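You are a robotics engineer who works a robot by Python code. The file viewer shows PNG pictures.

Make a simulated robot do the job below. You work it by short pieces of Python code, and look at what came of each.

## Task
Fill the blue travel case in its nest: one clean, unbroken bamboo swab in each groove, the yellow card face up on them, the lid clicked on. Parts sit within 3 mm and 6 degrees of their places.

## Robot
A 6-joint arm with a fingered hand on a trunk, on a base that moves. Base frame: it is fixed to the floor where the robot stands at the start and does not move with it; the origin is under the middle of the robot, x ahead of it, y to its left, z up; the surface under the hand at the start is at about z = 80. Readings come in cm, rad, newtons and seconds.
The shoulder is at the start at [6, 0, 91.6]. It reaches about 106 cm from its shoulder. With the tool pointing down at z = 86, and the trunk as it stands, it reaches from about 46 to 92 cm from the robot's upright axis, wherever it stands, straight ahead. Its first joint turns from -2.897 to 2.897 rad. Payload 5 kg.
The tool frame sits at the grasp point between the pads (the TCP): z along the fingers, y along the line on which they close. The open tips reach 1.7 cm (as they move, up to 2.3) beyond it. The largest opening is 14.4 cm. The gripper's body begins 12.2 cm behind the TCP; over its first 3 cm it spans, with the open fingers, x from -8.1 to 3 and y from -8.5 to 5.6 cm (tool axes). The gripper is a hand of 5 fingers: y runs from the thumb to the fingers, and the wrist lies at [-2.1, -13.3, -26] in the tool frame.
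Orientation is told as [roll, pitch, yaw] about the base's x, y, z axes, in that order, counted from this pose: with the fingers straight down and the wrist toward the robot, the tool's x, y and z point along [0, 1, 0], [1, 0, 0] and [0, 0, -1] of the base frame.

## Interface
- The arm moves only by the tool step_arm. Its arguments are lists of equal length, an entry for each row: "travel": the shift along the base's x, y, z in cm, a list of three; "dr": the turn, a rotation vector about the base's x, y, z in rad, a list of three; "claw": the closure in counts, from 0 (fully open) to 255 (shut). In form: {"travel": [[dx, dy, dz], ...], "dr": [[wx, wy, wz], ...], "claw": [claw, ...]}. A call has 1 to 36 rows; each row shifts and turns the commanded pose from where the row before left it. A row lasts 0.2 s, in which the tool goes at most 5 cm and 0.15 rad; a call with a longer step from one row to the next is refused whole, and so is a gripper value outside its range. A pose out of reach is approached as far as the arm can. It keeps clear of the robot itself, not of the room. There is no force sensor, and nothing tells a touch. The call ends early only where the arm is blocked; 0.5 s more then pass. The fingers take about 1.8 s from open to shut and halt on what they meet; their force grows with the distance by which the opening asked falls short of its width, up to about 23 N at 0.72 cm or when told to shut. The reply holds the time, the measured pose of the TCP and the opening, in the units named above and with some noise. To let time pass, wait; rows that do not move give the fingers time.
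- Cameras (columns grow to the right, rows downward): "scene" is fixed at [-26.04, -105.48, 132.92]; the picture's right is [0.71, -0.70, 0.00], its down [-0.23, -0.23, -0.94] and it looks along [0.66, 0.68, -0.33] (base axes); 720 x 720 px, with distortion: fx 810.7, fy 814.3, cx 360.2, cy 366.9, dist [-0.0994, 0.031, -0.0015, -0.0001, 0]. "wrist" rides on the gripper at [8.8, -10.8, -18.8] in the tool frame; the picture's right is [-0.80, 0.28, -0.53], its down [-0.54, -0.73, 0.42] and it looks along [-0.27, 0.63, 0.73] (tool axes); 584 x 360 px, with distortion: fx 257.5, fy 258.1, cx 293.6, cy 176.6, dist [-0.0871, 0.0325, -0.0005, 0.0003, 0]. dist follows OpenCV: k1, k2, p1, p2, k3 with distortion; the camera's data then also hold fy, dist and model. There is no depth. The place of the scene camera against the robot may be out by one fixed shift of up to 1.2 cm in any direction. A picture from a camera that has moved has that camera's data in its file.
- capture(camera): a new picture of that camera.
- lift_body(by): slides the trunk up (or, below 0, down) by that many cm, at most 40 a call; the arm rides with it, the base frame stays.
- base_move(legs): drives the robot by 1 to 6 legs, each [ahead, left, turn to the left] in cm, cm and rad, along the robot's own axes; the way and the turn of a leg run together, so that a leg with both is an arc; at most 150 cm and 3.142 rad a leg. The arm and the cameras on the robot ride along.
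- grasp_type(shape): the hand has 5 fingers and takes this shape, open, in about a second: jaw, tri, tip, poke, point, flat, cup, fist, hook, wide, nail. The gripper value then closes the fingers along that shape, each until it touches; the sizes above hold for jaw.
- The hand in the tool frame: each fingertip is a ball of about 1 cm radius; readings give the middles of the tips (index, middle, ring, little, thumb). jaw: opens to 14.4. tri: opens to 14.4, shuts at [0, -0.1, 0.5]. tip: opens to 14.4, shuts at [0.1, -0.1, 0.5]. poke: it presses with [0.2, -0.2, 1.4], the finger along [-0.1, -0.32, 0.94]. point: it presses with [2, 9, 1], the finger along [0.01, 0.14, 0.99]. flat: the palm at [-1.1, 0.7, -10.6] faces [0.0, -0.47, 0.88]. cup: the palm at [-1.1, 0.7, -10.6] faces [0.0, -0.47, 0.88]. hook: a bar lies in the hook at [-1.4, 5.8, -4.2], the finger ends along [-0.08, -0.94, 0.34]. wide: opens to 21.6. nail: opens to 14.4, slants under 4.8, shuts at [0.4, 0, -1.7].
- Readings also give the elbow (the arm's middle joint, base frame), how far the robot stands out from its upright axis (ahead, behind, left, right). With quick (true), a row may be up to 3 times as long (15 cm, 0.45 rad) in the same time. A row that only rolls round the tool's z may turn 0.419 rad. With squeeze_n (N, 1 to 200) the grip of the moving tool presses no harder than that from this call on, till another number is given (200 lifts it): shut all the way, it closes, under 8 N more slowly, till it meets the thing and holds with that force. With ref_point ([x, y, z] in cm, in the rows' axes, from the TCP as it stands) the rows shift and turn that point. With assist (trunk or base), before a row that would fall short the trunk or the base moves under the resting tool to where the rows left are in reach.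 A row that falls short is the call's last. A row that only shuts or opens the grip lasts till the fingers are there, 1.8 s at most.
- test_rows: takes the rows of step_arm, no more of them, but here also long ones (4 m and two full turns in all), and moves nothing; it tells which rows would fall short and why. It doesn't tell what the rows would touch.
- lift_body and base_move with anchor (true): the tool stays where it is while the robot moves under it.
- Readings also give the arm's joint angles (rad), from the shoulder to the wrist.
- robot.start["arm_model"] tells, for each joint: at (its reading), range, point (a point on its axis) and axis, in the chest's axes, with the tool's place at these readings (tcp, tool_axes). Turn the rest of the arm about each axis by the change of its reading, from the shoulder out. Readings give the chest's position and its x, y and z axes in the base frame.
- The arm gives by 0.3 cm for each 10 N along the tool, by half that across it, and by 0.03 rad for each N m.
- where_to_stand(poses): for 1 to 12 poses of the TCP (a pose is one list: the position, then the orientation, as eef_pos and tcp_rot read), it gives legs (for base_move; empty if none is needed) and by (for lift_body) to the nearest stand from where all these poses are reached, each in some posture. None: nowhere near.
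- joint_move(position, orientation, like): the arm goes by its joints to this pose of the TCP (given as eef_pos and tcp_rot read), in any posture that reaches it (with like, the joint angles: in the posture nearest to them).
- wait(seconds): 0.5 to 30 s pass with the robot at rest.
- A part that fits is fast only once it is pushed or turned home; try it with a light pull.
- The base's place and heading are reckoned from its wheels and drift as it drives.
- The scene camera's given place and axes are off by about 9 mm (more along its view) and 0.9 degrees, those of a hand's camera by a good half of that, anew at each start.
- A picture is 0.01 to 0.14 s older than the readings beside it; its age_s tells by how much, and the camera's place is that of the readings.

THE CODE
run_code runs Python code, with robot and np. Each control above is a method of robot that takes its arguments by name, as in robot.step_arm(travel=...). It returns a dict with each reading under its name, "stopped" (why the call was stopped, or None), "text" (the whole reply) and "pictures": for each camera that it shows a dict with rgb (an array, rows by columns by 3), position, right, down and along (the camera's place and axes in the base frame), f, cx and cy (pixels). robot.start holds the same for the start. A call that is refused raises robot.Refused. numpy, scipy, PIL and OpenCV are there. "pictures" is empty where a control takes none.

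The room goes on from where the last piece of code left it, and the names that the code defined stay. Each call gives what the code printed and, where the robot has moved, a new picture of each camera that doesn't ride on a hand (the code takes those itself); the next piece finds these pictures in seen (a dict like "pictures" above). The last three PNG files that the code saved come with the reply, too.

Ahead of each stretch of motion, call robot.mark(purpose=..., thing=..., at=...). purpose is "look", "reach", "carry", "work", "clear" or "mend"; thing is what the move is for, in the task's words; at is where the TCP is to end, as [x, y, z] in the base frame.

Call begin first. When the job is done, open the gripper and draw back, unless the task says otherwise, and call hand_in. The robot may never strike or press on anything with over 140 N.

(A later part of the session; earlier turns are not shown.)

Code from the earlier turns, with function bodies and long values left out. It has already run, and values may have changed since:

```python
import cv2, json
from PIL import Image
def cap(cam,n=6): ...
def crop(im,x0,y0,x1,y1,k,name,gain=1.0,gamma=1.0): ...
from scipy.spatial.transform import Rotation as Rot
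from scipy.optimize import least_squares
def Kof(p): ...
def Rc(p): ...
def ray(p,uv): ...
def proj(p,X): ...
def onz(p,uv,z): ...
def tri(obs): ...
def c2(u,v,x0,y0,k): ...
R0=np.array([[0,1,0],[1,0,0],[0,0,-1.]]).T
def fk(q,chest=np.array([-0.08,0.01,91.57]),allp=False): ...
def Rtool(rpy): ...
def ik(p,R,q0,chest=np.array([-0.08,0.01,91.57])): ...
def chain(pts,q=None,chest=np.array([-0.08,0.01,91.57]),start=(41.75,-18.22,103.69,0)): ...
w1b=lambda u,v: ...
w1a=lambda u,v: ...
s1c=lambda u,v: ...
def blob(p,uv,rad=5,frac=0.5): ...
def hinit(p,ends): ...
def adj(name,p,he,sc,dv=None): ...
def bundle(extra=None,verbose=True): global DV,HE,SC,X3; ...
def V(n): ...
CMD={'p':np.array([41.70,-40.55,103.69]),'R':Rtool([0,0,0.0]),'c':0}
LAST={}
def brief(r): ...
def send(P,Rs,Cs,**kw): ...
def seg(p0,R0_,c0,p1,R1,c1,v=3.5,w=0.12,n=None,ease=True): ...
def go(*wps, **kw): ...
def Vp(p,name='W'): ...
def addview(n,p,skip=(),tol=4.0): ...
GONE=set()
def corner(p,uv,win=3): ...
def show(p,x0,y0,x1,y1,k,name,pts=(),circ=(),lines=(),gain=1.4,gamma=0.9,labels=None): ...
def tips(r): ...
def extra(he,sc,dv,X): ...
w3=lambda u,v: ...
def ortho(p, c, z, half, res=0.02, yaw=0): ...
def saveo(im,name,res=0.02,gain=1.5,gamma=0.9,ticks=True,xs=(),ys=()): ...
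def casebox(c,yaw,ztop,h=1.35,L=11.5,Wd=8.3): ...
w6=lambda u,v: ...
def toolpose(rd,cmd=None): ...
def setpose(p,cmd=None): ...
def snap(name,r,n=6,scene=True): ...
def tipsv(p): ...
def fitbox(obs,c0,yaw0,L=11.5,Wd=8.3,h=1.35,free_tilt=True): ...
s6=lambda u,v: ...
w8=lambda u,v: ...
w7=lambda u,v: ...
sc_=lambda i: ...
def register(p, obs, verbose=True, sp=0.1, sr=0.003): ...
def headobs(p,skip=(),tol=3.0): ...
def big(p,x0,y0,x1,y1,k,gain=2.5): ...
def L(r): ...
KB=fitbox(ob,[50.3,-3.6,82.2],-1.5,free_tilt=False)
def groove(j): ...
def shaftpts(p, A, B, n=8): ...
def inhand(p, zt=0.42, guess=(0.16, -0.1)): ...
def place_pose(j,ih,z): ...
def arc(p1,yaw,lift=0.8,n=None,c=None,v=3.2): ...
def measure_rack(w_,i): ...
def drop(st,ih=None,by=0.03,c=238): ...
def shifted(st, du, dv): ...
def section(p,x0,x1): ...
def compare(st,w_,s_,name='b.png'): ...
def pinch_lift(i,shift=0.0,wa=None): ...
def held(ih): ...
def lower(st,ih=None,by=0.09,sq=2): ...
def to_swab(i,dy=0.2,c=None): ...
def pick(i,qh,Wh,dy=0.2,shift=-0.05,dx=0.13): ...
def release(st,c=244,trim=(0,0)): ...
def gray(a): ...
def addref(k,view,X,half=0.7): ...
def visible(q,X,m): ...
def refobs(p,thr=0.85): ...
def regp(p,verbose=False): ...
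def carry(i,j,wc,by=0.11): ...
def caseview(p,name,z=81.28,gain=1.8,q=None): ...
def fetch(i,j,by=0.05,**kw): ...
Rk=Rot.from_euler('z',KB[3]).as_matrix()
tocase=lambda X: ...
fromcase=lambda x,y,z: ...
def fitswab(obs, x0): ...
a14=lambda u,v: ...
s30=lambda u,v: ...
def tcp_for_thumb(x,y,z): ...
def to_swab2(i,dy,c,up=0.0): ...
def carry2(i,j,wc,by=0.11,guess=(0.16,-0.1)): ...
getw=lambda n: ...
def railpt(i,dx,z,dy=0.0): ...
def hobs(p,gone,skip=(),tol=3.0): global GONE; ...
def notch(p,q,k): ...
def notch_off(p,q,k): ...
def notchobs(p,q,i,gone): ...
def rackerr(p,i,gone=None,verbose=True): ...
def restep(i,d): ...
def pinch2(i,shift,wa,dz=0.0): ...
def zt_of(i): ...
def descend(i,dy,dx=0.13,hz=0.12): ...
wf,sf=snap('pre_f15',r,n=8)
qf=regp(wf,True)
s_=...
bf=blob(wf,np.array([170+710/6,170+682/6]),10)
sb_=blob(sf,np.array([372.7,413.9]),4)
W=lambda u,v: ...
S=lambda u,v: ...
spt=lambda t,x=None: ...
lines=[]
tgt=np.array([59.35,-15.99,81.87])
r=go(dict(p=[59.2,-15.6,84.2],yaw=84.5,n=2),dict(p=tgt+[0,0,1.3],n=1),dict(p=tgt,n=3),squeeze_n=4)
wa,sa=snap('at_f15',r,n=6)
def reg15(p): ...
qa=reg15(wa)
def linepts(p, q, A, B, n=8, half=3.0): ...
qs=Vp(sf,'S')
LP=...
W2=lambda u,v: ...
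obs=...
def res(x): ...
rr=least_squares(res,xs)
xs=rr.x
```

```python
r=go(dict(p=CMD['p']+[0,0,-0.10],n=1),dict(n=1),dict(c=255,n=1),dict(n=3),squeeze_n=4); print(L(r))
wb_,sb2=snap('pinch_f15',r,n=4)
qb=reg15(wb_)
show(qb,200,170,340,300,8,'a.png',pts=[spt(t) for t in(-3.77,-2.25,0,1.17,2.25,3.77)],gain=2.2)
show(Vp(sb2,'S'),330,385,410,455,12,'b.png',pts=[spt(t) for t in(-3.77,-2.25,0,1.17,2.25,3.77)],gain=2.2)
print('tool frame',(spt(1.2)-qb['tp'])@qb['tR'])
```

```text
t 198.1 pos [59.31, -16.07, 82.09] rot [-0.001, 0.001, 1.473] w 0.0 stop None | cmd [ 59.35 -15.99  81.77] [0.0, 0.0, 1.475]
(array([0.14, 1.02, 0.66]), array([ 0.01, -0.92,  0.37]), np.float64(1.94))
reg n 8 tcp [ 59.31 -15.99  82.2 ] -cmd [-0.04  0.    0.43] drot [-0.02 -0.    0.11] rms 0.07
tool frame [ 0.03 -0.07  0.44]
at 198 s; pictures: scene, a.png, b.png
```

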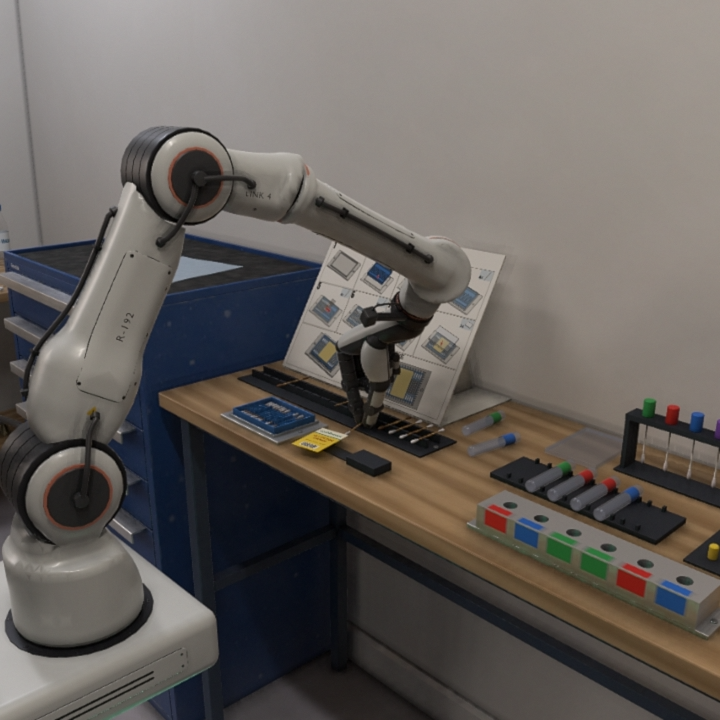

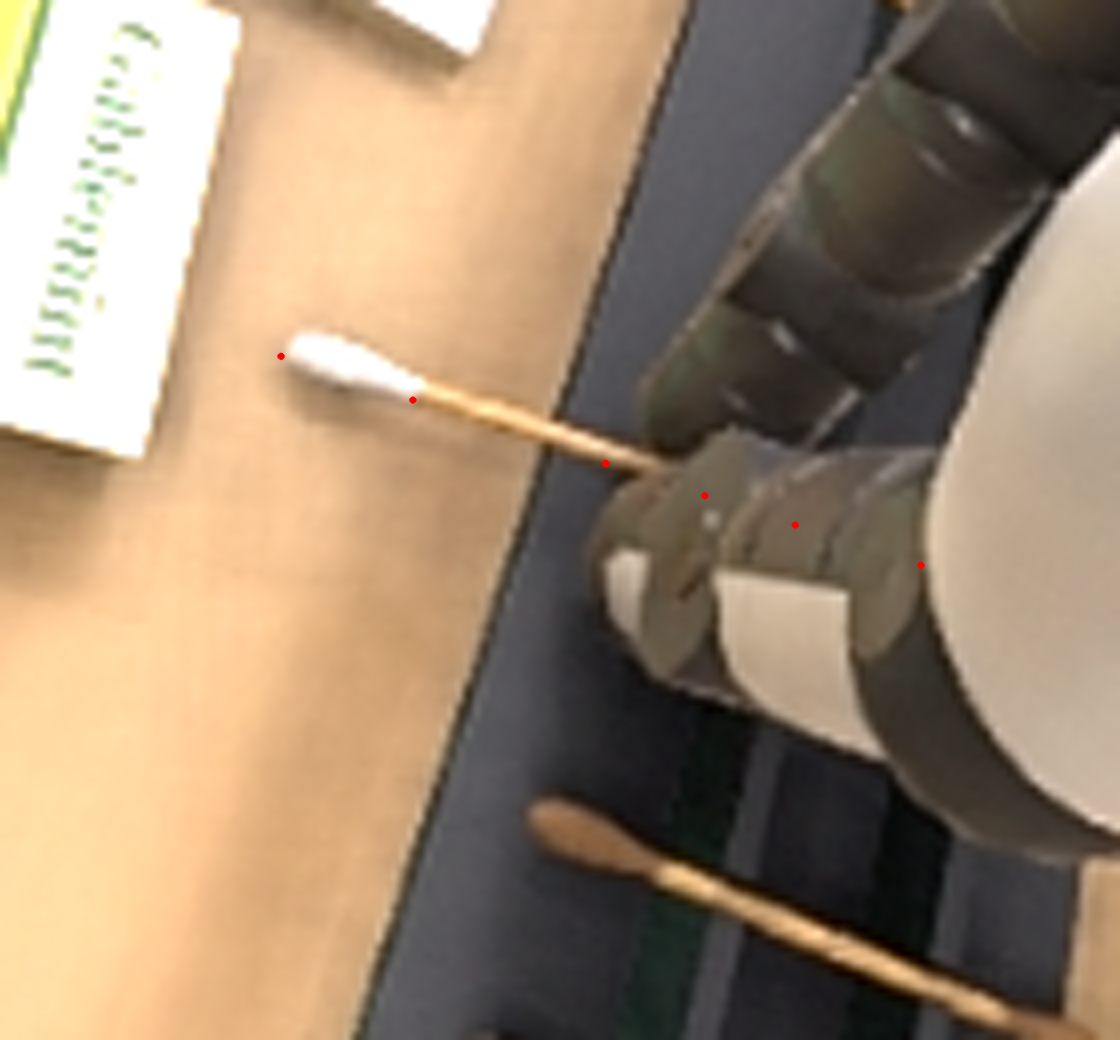

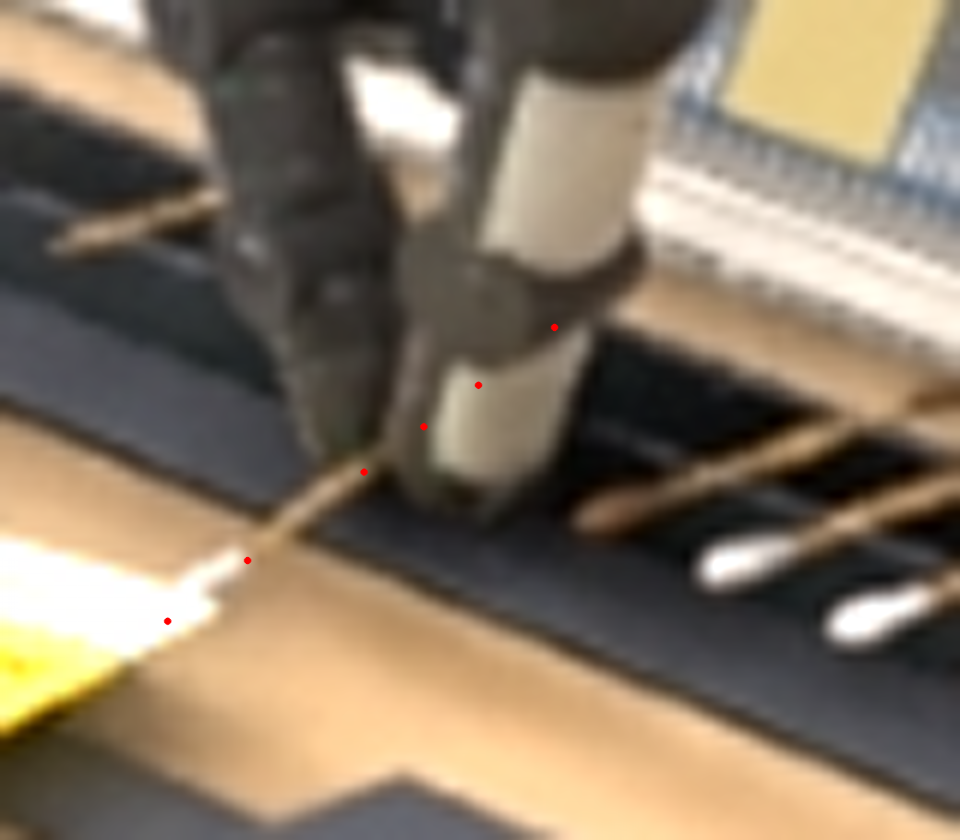

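```python
def fit_inhand(p,q,c0,ax0,s=None,tgrip=1.2,zg=0.43,extra=()):
    # swab pose in the tool frame from its near shaft line and head (wrist), optional scene points, and the pinch point
    x0=np.r_[c0,np.arctan2(ax0[1],ax0[0]),np.arcsin(ax0[2])]
    def pt(x,t): return q['tp']+q['tR']@spt(t,x)   # t>0: toward the near head
    lp=linepts(p,q,pt(x0,0.2),pt(x0,1.9),n=8,half=4)
    def res(x):
        ab=proj(q,[pt(x,0.2),pt(x,1.9)]);d=(ab[1]-ab[0])/np.linalg.norm(ab[1]-ab[0])
        o=[(lp-ab[0])@[-d[1],d[0]]/0.4,[(spt(-tgrip,x)[2]-zg)/0.04,(x[4]-x0[4])/0.03,(x[0]-x0[0])/0.08]]
        for qq,t,uv,sg in extra: o.append((proj(qq,pt(x,t))[0]-uv)/sg)
        return np.concatenate(o)
    r=least_squares(res,x0);x=r.x
    return dict(c=x[:3],ax=spt(1,x)-x[:3],x=x,res=r.fun.round(1),lp=lp)
c0=(spt(0)+[0,0.13,0.02]-qb['tp'])@qb['tR']; ax0=(spt(-1)-spt(0))@qb['tR']
ih0=fit_inhand(wb_,qb,c0,ax0); print(ih0['c'],ih0['ax'],ih0['res'])
def place3(j,ih,zsw,by=0.0):
    # hand pose that lays the swab level along groove j, with no roll of the pinch about the swab
    a=ih['ax']; g=-Rk@[1,0,0]; g[2]=0; g/=np.linalg.norm(g)
    yt=np.array([0,1.,0]); yt=yt-a*(yt@a); yt/=np.linalg.norm(yt)
    yw=np.cross([0,0,1.],-g)
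    R=np.c_[g,yw,np.cross(g,yw)]@np.c_[a,yt,np.cross(a,yt)].T
    p=groove(j)+[0,by,0]; p[2]=zsw
    return p-R@ih['c'],R
pp,RR=place3(9,ih0,84.0); print(pp,Rot.from_matrix(RR@R0.T).as_euler('xyz',degrees=True))
print(robot.test_rows(travel=[[0,0,2.5],(pp-CMD['p']-[0,0,2.5]).tolist()],dr=[[0,0,0],Rot.from_matrix(RR@CMD['R'].T).as_rotvec().tolist()],claw=[255,255])['text'])
robot.mark(purpose='mend',thing='bamboo swab',at=pp.round(2).tolist())
r=go(dict(p=CMD['p']+[0,0,0.6],n=1),dict(p=CMD['p']+[-0.2,0.2,2.9],n=2,ease=False),squeeze_n=2); print(L(r))
wc,sc2=snap('lift_f15',r,n=4)
qc=reg15(wc)
ih=fit_inhand(wc,qc,ih0['c'],ih0['ax']); print(ih['c'],ih['ax'],ih['res'])
ptw=lambda q,ih,t:q['tp']+q['tR']@(ih['c']+t*ih['ax'])
show(qc,200,170,340,300,8,'a.png',pts=[ptw(qc,ih,t) for t in(-3.77,-2.25,0,2.25,3.77)],gain=2.2)
show(Vp(sc2,'S'),330,375,410,445,12,'b.png',pts=[ptw(qc,ih,t) for t in(-3.77,-2.25,0,2.25,3.77)],gain=2.0)
```

```text
[ 1.18 -0.03  0.78] [ 0.95 -0.08  0.29] [-0.1 -0.2  0.   0.2  0.3  0.  -0.3  0.  -0.  -0.   0. ]
[51.56 -4.03 84.4 ] [16.77  0.   84.19]
every row is in reach
fingertips at the last pose, as now bent (base frame): [[51.3, -3.1, 84.2], [54.8, -5.0, 91.5], [57.3, -5.7, 91.9], [59.0, -5.9, 92.2], [51.3, -5.0, 84.3]]
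t 199.2 pos [59.28, -15.89, 84.96] rot [-0.001, 0.003, 1.473] w 0.0 stop None | cmd [ 59.15 -15.79  84.67] [0.0, 0.0, 1.475]
(array([0.14, 1.02, 0.66]), array([-0.08, -0.98,  0.42]), np.float64(2.0))
reg n 8 tcp [ 59.14 -15.79  85.04] -cmd [-0.01 -0.    0.37] drot [0.02 0.   0.08] rms 0.07
[ 1.18 -0.08  0.78] [ 0.95 -0.09  0.29] [-0.2  0.2 -0.2  0.5 -0.2 -0.2  0.1 -0.   0.   0.  -0. ]
at 199 s; pictures: scene, a.png, b.png
```

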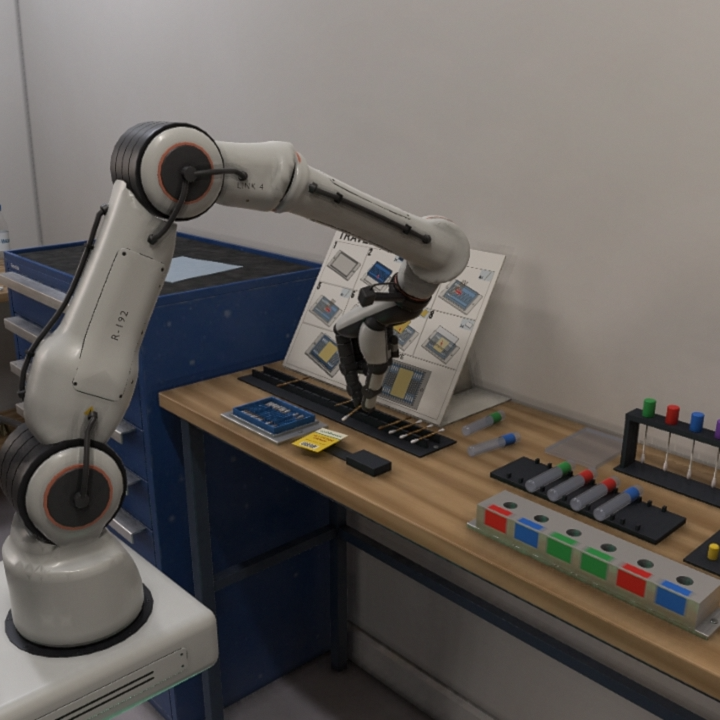

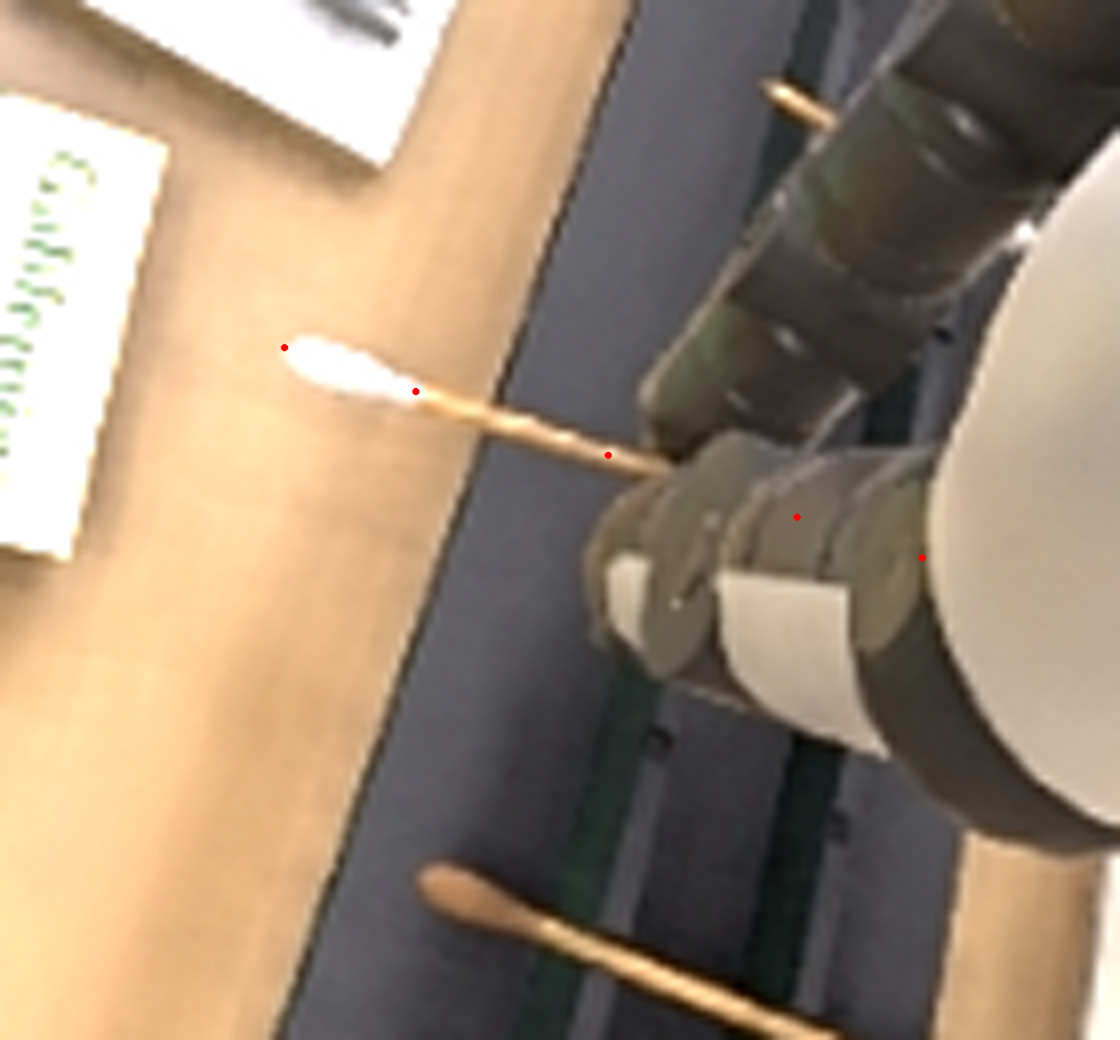

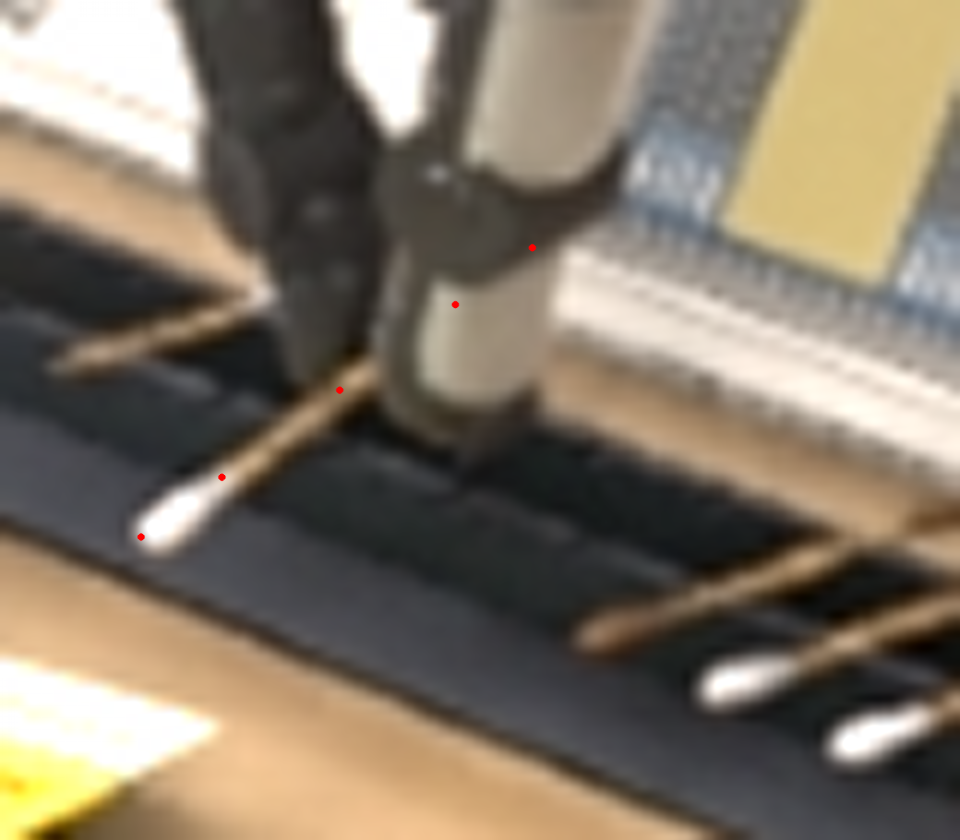

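```python
qs2=Vp(sc2,'S'); uv=proj(qs2,ptw(qc,ih,3.05))[0]; b=blob(sc2,uv,4); print(b-uv)
ih=fit_inhand(wc,qc,ih['c'],ih['ax'],extra=[(qs2,3.05,b-[-0.25,0.12],0.25)]); print(ih['c'],ih['ax'],ih['res'])
pp,RR=place3(9,ih,83.9,by=-0.08); print(pp,Rot.from_matrix(RR@R0.T).as_euler('xyz',degrees=True))
robot.mark(purpose='carry',thing='bamboo swab',at=[round(pp[0],2),round(pp[1],2),83.5])
P,Rs,Cs=seg(CMD['p'],CMD['R'],255,pp,RR,255,v=3.2,w=0.1)
d=np.linalg.norm(pp-CMD['p']);p0=CMD['p']
P=[p+[0,0,0.6*4*(s_:=np.linalg.norm(p-p0)/d)*(1-s_)] for p in P]
r=send(P,Rs,Cs); print(L(r),len(P))
wh,sh=snap('hover_g9',r,n=6)
qh9=regp(wh,True)
print('swab-groove',ptw(qh9,ih,0)-groove(9),'axis',qh9['tR']@ih['ax'],-Rk@[1,0,0])
show(qh9,200,150,340,300,8,'a.png',pts=[ptw(qh9,ih,t) for t in(-3.77,-2.25,0,2.25,3.77)],gain=1.8)
show(Vp(sh,'S'),240,370,320,440,12,'b.png',pts=[ptw(qh9,ih,t) for t in(-3.77,-2.25,0,2.25,3.77)],gain=2.0)
```

```text
[-0.38  0.57]
[ 1.2  -0.07  0.8 ] [ 0.95 -0.09  0.3 ] [-0.2  0.2 -0.2  0.5 -0.2 -0.2  0.1  0.   0.2  0.6  0.2  0.  -0.2]
[51.6  -4.08 84.3 ] [17.74  0.   83.7 ]
t 201.2 pos [51.5, -4.11, 84.53] rot [0.311, 0.0, 1.462] w 0.0 stop None | cmd [51.6  -4.08 84.3 ] [0.31, 0.0, 1.461]
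(array([0.29, 1.12, 0.59]), array([-0.08, -0.98,  0.42]), np.float64(2.1)) 5
reg n 4 tcp [51.47 -4.03 84.52] -cmd [-0.13  0.06  0.22] drot [ 0.   -0.03 -0.  ] rms 0.76
swab-groove [-0.13 -0.02  2.72] axis [-1.    0.02  0.  ] [-1.    0.02  0.  ]
at 201 s; pictures: scene, a.png, b.png
```

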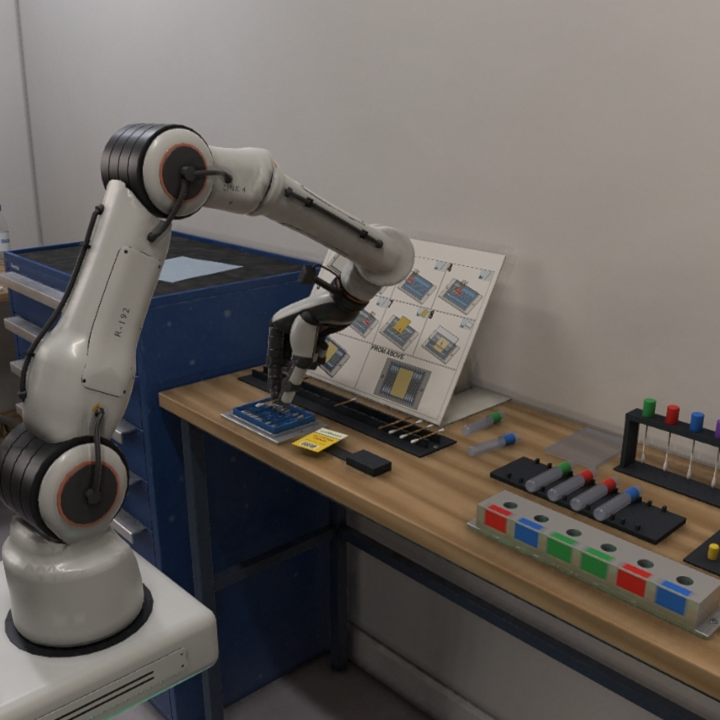

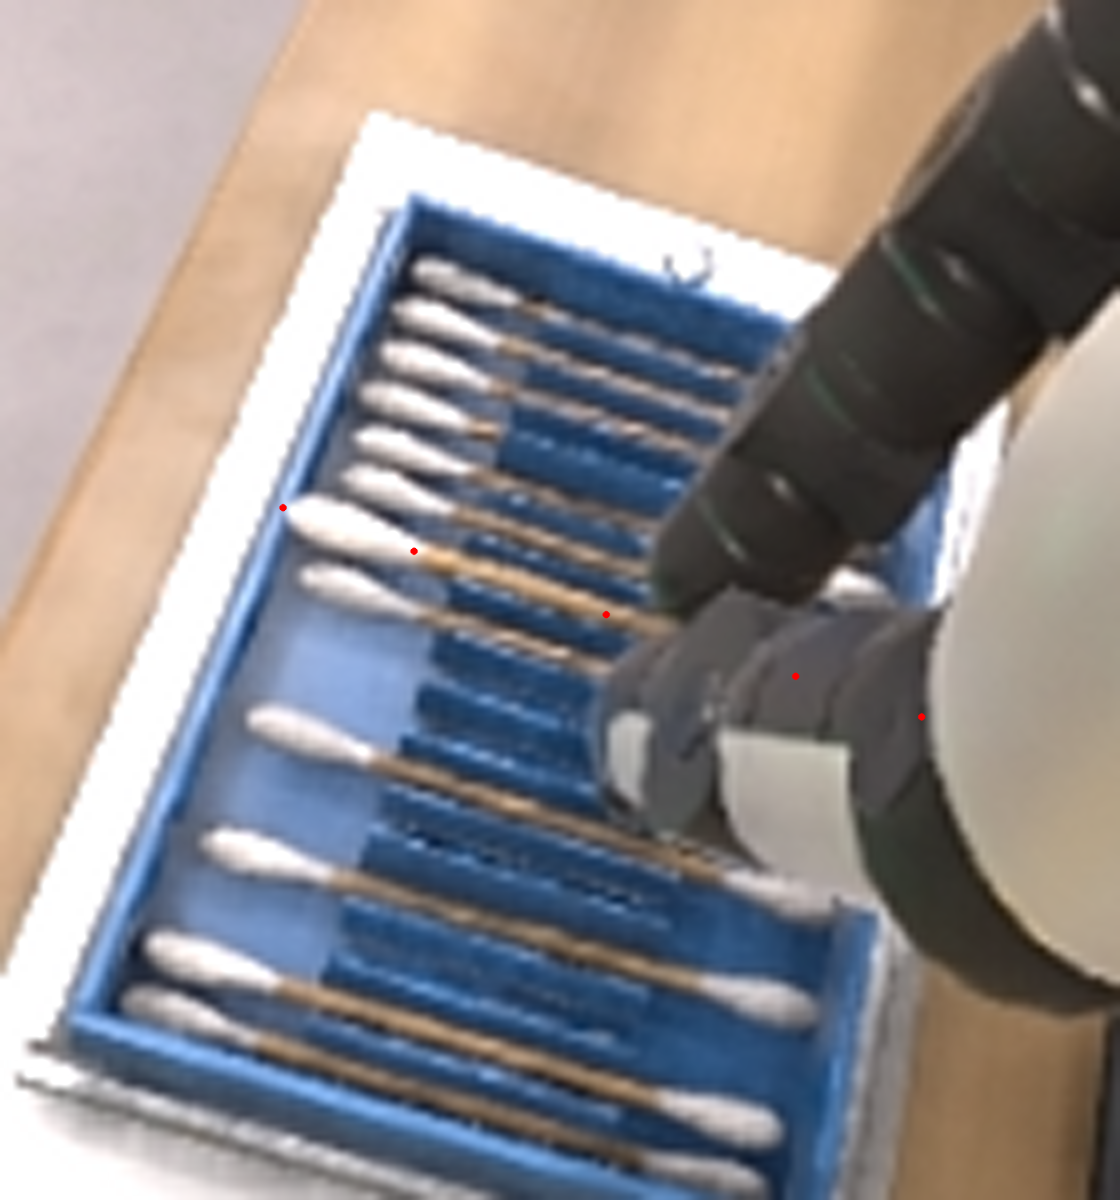

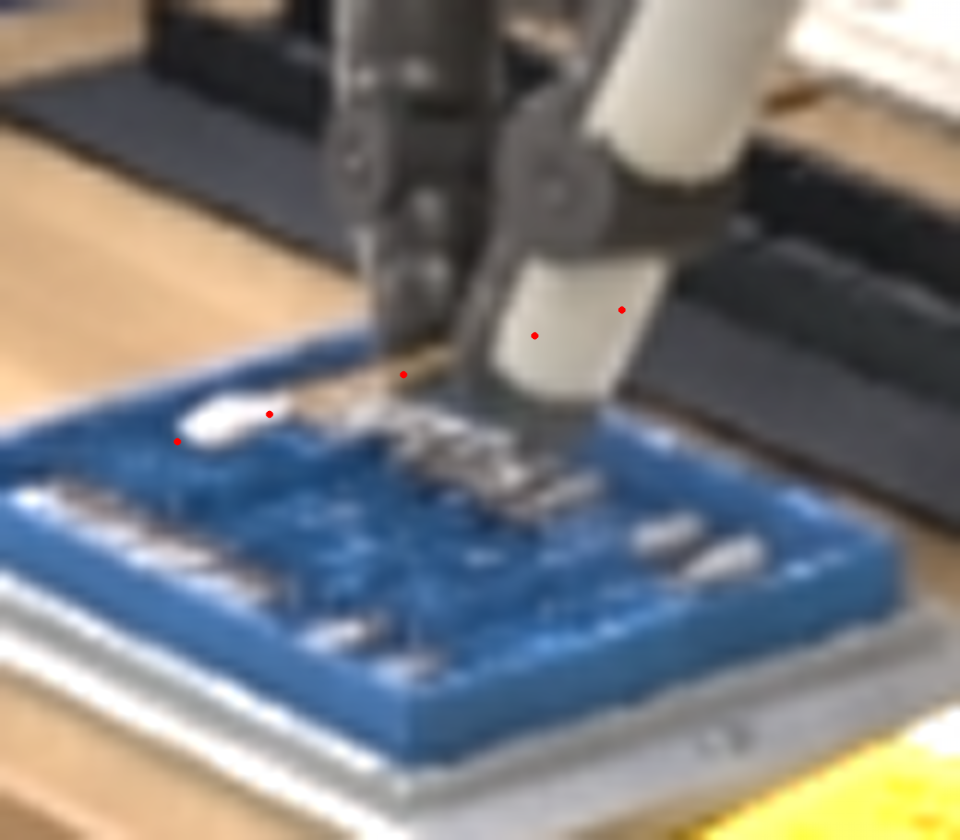

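```python
def caseheads(p,q,js,z=81.28):
    out={}
    for j in js:
        for sg,nm in((-1,'f'),(1,'b')):
            X=fromcase(sg*3.0,5.25-0.7*(j-1),z)
            if not visible(q,X,0.7): continue
            I=ortho(q,X,z,(1.1,0.34),0.02,np.rad2deg(KB[3])).astype(float)[...,0]
            if I.max()<90: continue
            th=(I.max()+np.percentile(I,15))/2
            n,lab=cv2.connectedComponents((I>th).astype(np.uint8)); l=lab[I.shape[0]//2,I.shape[1]//2]
            if l==0: continue
            m=lab==l
            wd=m.sum(1); rows=np.where(wd>=0.72*wd.max())[0]
            mm=m.copy(); mm[:rows.min()]=0; mm[rows.max()+1:]=0
            v,u=np.argwhere(mm).mean(0)
            if wd.max()>30 or wd.max()<15: continue
            out['g%d%s'%(j,nm)]=np.array([sg*3.0-(v-(I.shape[0]-1)/2)*0.02,5.25-0.7*(j-1)-(u-(I.shape[1]-1)/2)*0.02])
    return out
FILLED=[1,2,3,4,5,6,7,8,11,13,15,16]
ref=[caseheads(getw(n),regp(getw(n)),FILLED) for n in('rel_g16','lost15','hover_g10','rel_g15')]
now=caseheads(wh,qh9,FILLED)
for k in now: print(k,now[k].round(2),[r_[k].round(2) for r_ in ref if k in r_])
print([o[2] for o in refobs(wh)])
```

```text
g1f [-3.16  5.26] [array([-2.99,  5.26]), array([-3.04,  5.28]), array([-2.93,  5.27]), array([-2.93,  5.31])]
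g2f [-3.2   4.59] [array([-3.18,  4.6 ]), array([-2.91,  4.58]), array([-3.09,  4.6 ]), array([-3.01,  4.63])]
g3f [-3.15  3.86] [array([-2.99,  3.87]), array([-2.91,  3.87]), array([-3.  ,  3.88]), array([-3.06,  3.9 ])]
g4f [-3.04  3.17] [array([-3.05,  3.16]), array([-3.03,  3.18]), array([-2.98,  3.19]), array([-3.07,  3.2 ])]
g5f [-3.04  2.49] [array([-2.9 ,  2.46]), array([-3.01,  2.5 ]), array([-2.87,  2.48]), array([-3.  ,  2.51])]
g7f [-3.43  1.15] [array([-2.99,  1.03]), array([-3.03,  1.04]), array([-2.97,  1.04]), array([-2.9 ,  1.07])]
g8f [-3.07  0.39] [array([-2.99,  0.35]), array([-2.93,  0.36]), array([-2.92,  0.37]), array([-2.94,  0.39])]
g13f [-3.01 -3.14] [array([-3.01, -3.16]), array([-2.91, -3.17]), array([-2.83, -3.14]), array([-2.91, -3.14])]
g15f [-3.1  -4.45] [array([-2.95, -4.46]), array([-3.09, -4.47]), array([-2.94, -4.45]), array([-3.06, -4.44])]
g15b [ 3.06 -4.41] [array([ 3.11, -4.45]), array([ 3.18, -4.43])]
['nestFL', 'nestFR', 'kFL', 'kFR']
at 201 s; pictures: none, as the robot has not moved
```

```python
r=go(dict(p=CMD['p']+[0.02,-0.01,-1.0],n=2),dict(n=1),squeeze_n=2); print(L(r))
wl,sl_=snap('low_g9',r,n=6)
ql=regp(wl,True)
now=caseheads(wl,ql,FILLED)
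dd=np.array([now[k]-np.mean([r_[k] for r_ in ref if k in r_],0) for k in now if any(k in r_ for r_ in ref)]); dm=np.median(dd,0); print(dm,len(dd))
print('swab-groove',ptw(ql,ih,0)-groove(9)-np.r_[dm,0])
show(ql,200,170,340,300,8,'a.png',pts=[ptw(ql,ih,t) for t in(-3.77,-2.25,0,2.25,3.77)],gain=1.8)
show(Vp(sl_,'S'),240,370,320,440,12,'b.png',pts=[ptw(ql,ih,t) for t in(-3.77,-2.25,0,2.25,3.77)],gain=2.0)
```

```text
t 202.0 pos [51.57, -4.18, 83.5] rot [0.313, 0.0, 1.462] w 0.0 stop None | cmd [51.62 -4.09 83.3 ] [0.31, 0.0, 1.461]
(array([0.29, 1.12, 0.59]), array([-0.08, -0.98,  0.42]), np.float64(2.1))
reg n 4 tcp [51.55 -4.11 83.51] -cmd [-0.06 -0.01  0.21] drot [-0.01 -0.03 -0.04] rms 0.78
[-0.13 -0.01] 11
swab-groove [ 0.09 -0.1   1.71]
at 202 s; pictures: scene, a.png, b.png
```

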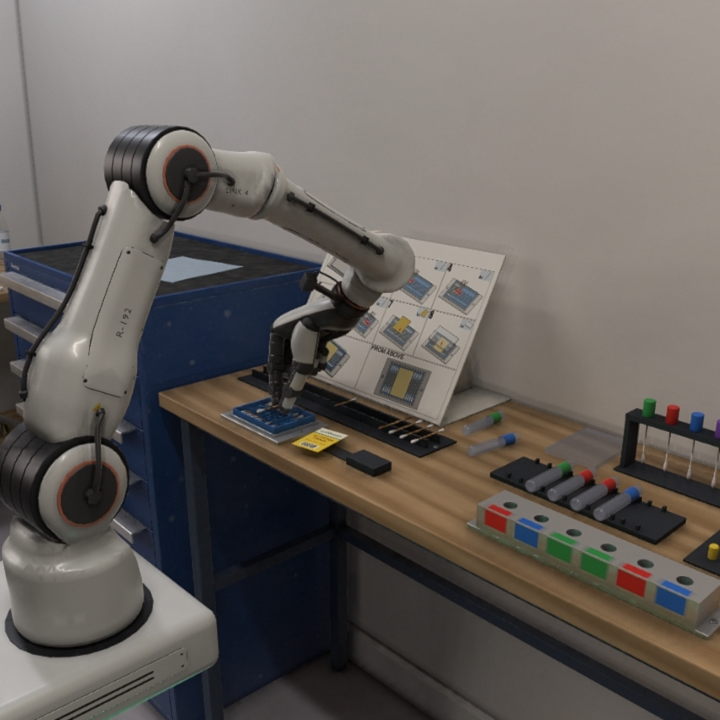

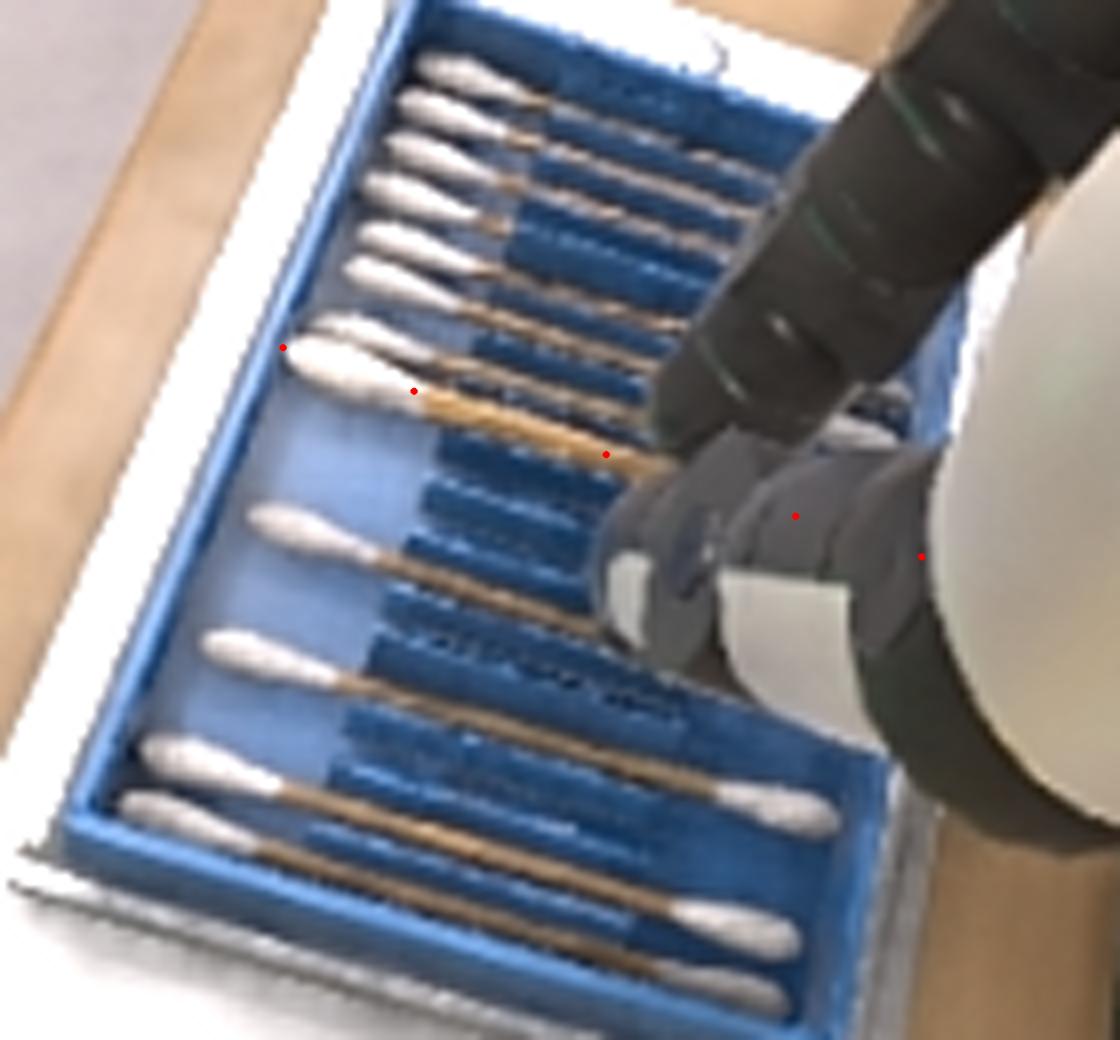

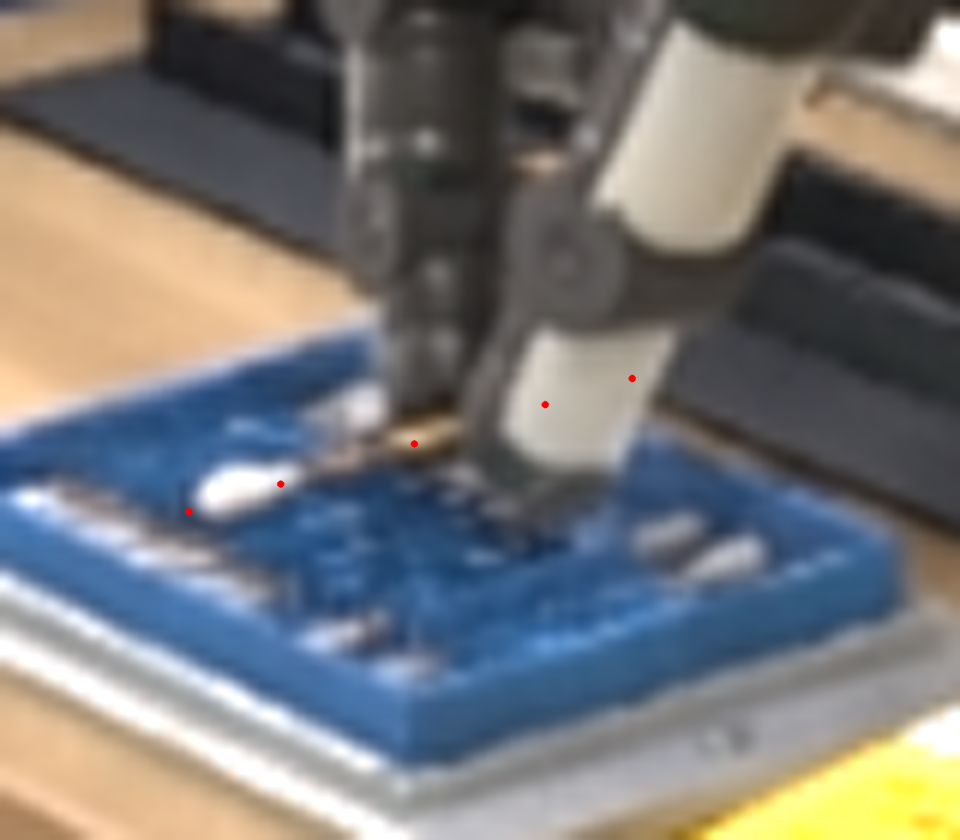

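```python
r=go(dict(p=CMD['p']+[-0.09,0.04,0],n=1),dict(n=1))
robot.mark(purpose='clear',thing='bamboo swab',at=CMD['p'].round(2).tolist())
r=go(dict(c=244,n=1));print(L(r))
w_,s_=snap('rel_g9',r,n=6)
caseview(w_,'c.png',z=81.28)
Image.fromarray(big(w_,200,170,340,300,8,gain=1.8)).save('a.png')
```

```text
t 202.6 pos [51.7, -4.18, 83.6] rot [0.311, 0.0, 1.462] w 0.0 stop None | cmd [51.53 -4.05 83.3 ] [0.31, 0.0, 1.461]
t 203.9 pos [51.7, -4.18, 83.6] rot [0.311, 0.0, 1.462] w 0.51 stop None | cmd [51.53 -4.05 83.3 ] [0.31, 0.0, 1.461]
(array([0.16, 1.37, 0.53]), array([ 0.03, -1.48,  0.55]), np.float64(2.85))
at 204 s; pictures: scene, c.png, a.png
```

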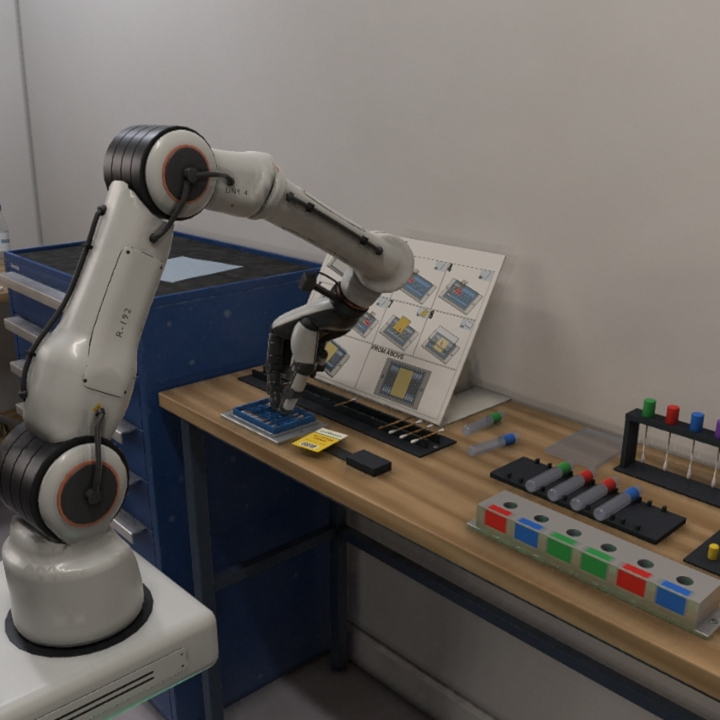

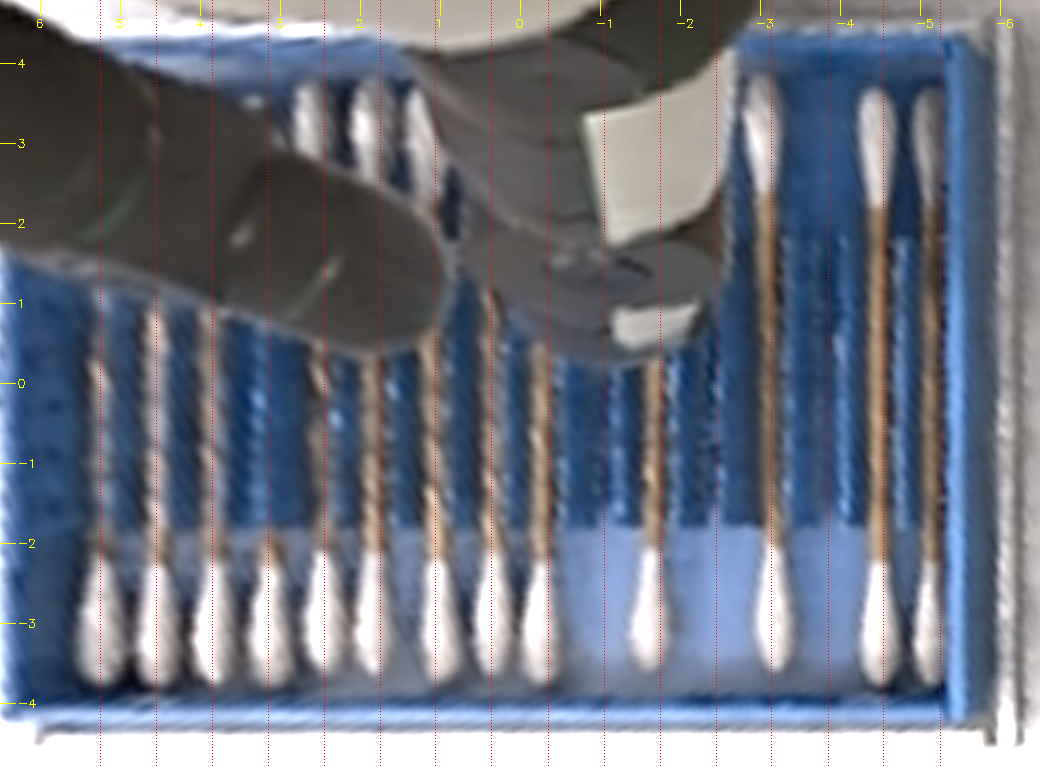

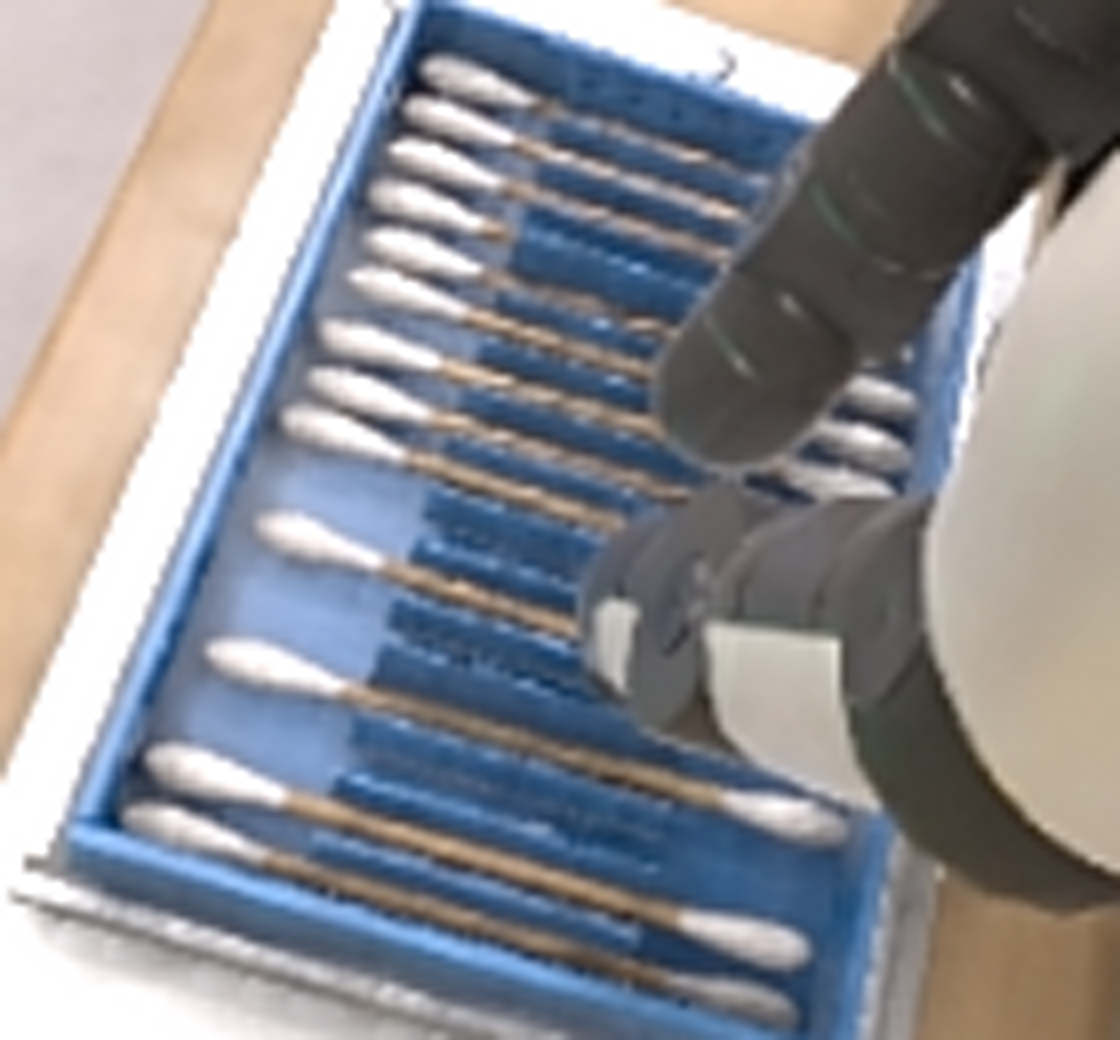

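```python
FILLED.append(9)
Wh=to_swab2(19,-0.28,239,up=0.9)
print([o[2] for o in headobs(Wh)])
print(rackerr(Wh,19))
q_=Vp(Wh)
show(q_,170,120,400,360,4,'a.png',pts=[X3['rscrR'],X3['rackFR'],X3['rackBR']],gain=2.3)
```

```text
[[51.53, -4.05, 84.2], [52.36, -5.95, 84.41], [53.43, -8.38, 84.62], [54.68, -11.21, 84.78], [56.02, -14.26, 84.86], [57.4, -17.4, 84.82], [58.75, -20.46, 84.67], [59.99, -23.28, 84.44], [61.07, -25.72, 84.16], [61.9, -27.61, 83.9]] [244, np.float64(243.44444444444446), np.float64(242.88888888888889), np.float64(242.33333333333334), np.float64(241.77777777777777), np.float64(241.22222222222223), np.float64(240.66666666666666), np.float64(240.11111111111111), np.float64(239.55555555555554), np.float64(239.0)]
t 207.1 pos [61.85, -27.73, 84.12] rot [0.006, 0.003, 1.472] w 0.63 stop None | cmd [ 61.9  -27.61  83.9 ] [0.0, 0.0, 1.475]
(array([0.11, 1.39, 0.61]), array([-0.08, -1.61,  0.54]), np.float64(3.0))
['s17f', 's18f', 's19f']
reg n 8 tcp [ 61.82 -27.72  84.18] -cmd [-0.08 -0.11  0.28] drot [ 0.07 -0.   -0.01] rms 0.12
[ 0.05 -0.39  2.25]
at 207 s; pictures: scene, a.png
```

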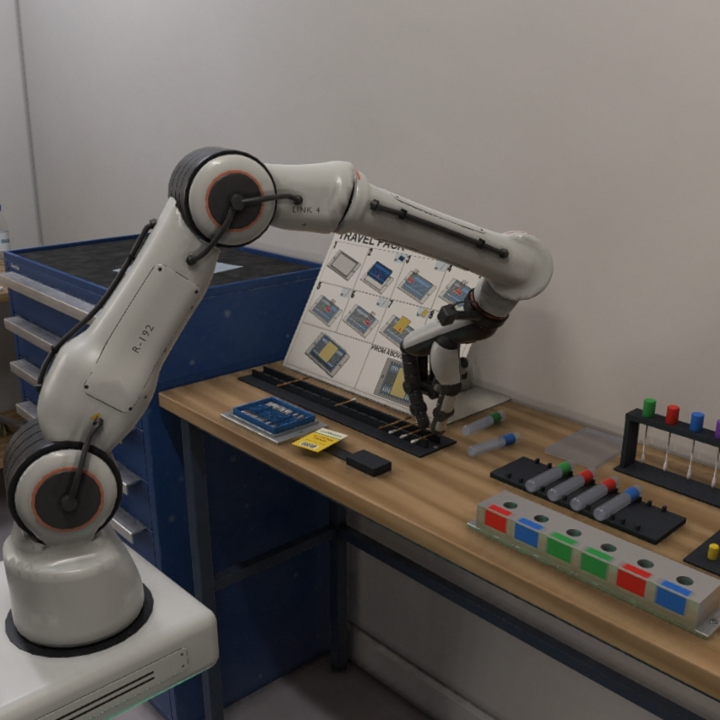

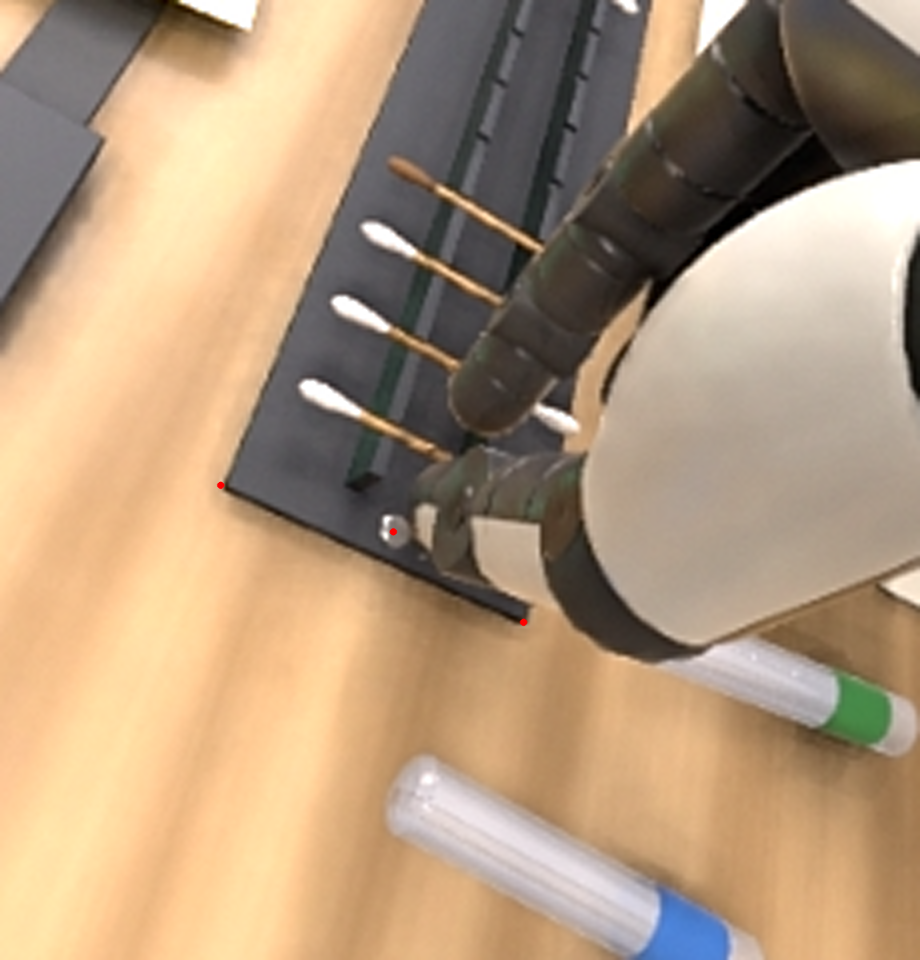

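```python
def rackerr(p,i,gone=None,verbose=True):
    gone=GONE if gone is None else gone
    line=62.64+(sc_(i)[1]-15.87)*(62.64-61.77)/43.2
    ho=hobs(p,gone,skip=('s%df'%i,'s%db'%i))
    if len(ho)<3: ho=hobs(p,gone)
    q=register(p,ho,verbose=False) if ho else Vp(p)
    no=notchobs(p,q,i,gone)
    q=register(p,ho+no,verbose=verbose,sp=0.15)
    LAST['q']=q
    return q['tp']-[line,sc_(i)[1],81.93]
wa,e=descend(19,-0.24,dx=0.16,hz=0.09)
Image.fromarray(big(wa,215,150,355,310,6)).save('a.png')
```

```text
t 208.3 pos [61.9, -27.63, 82.26] rot [0.006, 0.001, 1.472] w 0.64 stop None | cmd [ 61.93 -27.55  82.02] [0.0, 0.0, 1.475]
(array([0.11, 1.39, 0.61]), array([-0.08, -1.61,  0.54]), np.float64(3.0))
reg n 8 tcp [ 61.84 -27.58  82.35] -cmd [-0.09 -0.03  0.33] drot [ 0.11 -0.    0.1 ] rms 0.25
tcp-swab [ 0.07 -0.25  0.42]
at 208 s; pictures: scene, a.png
```

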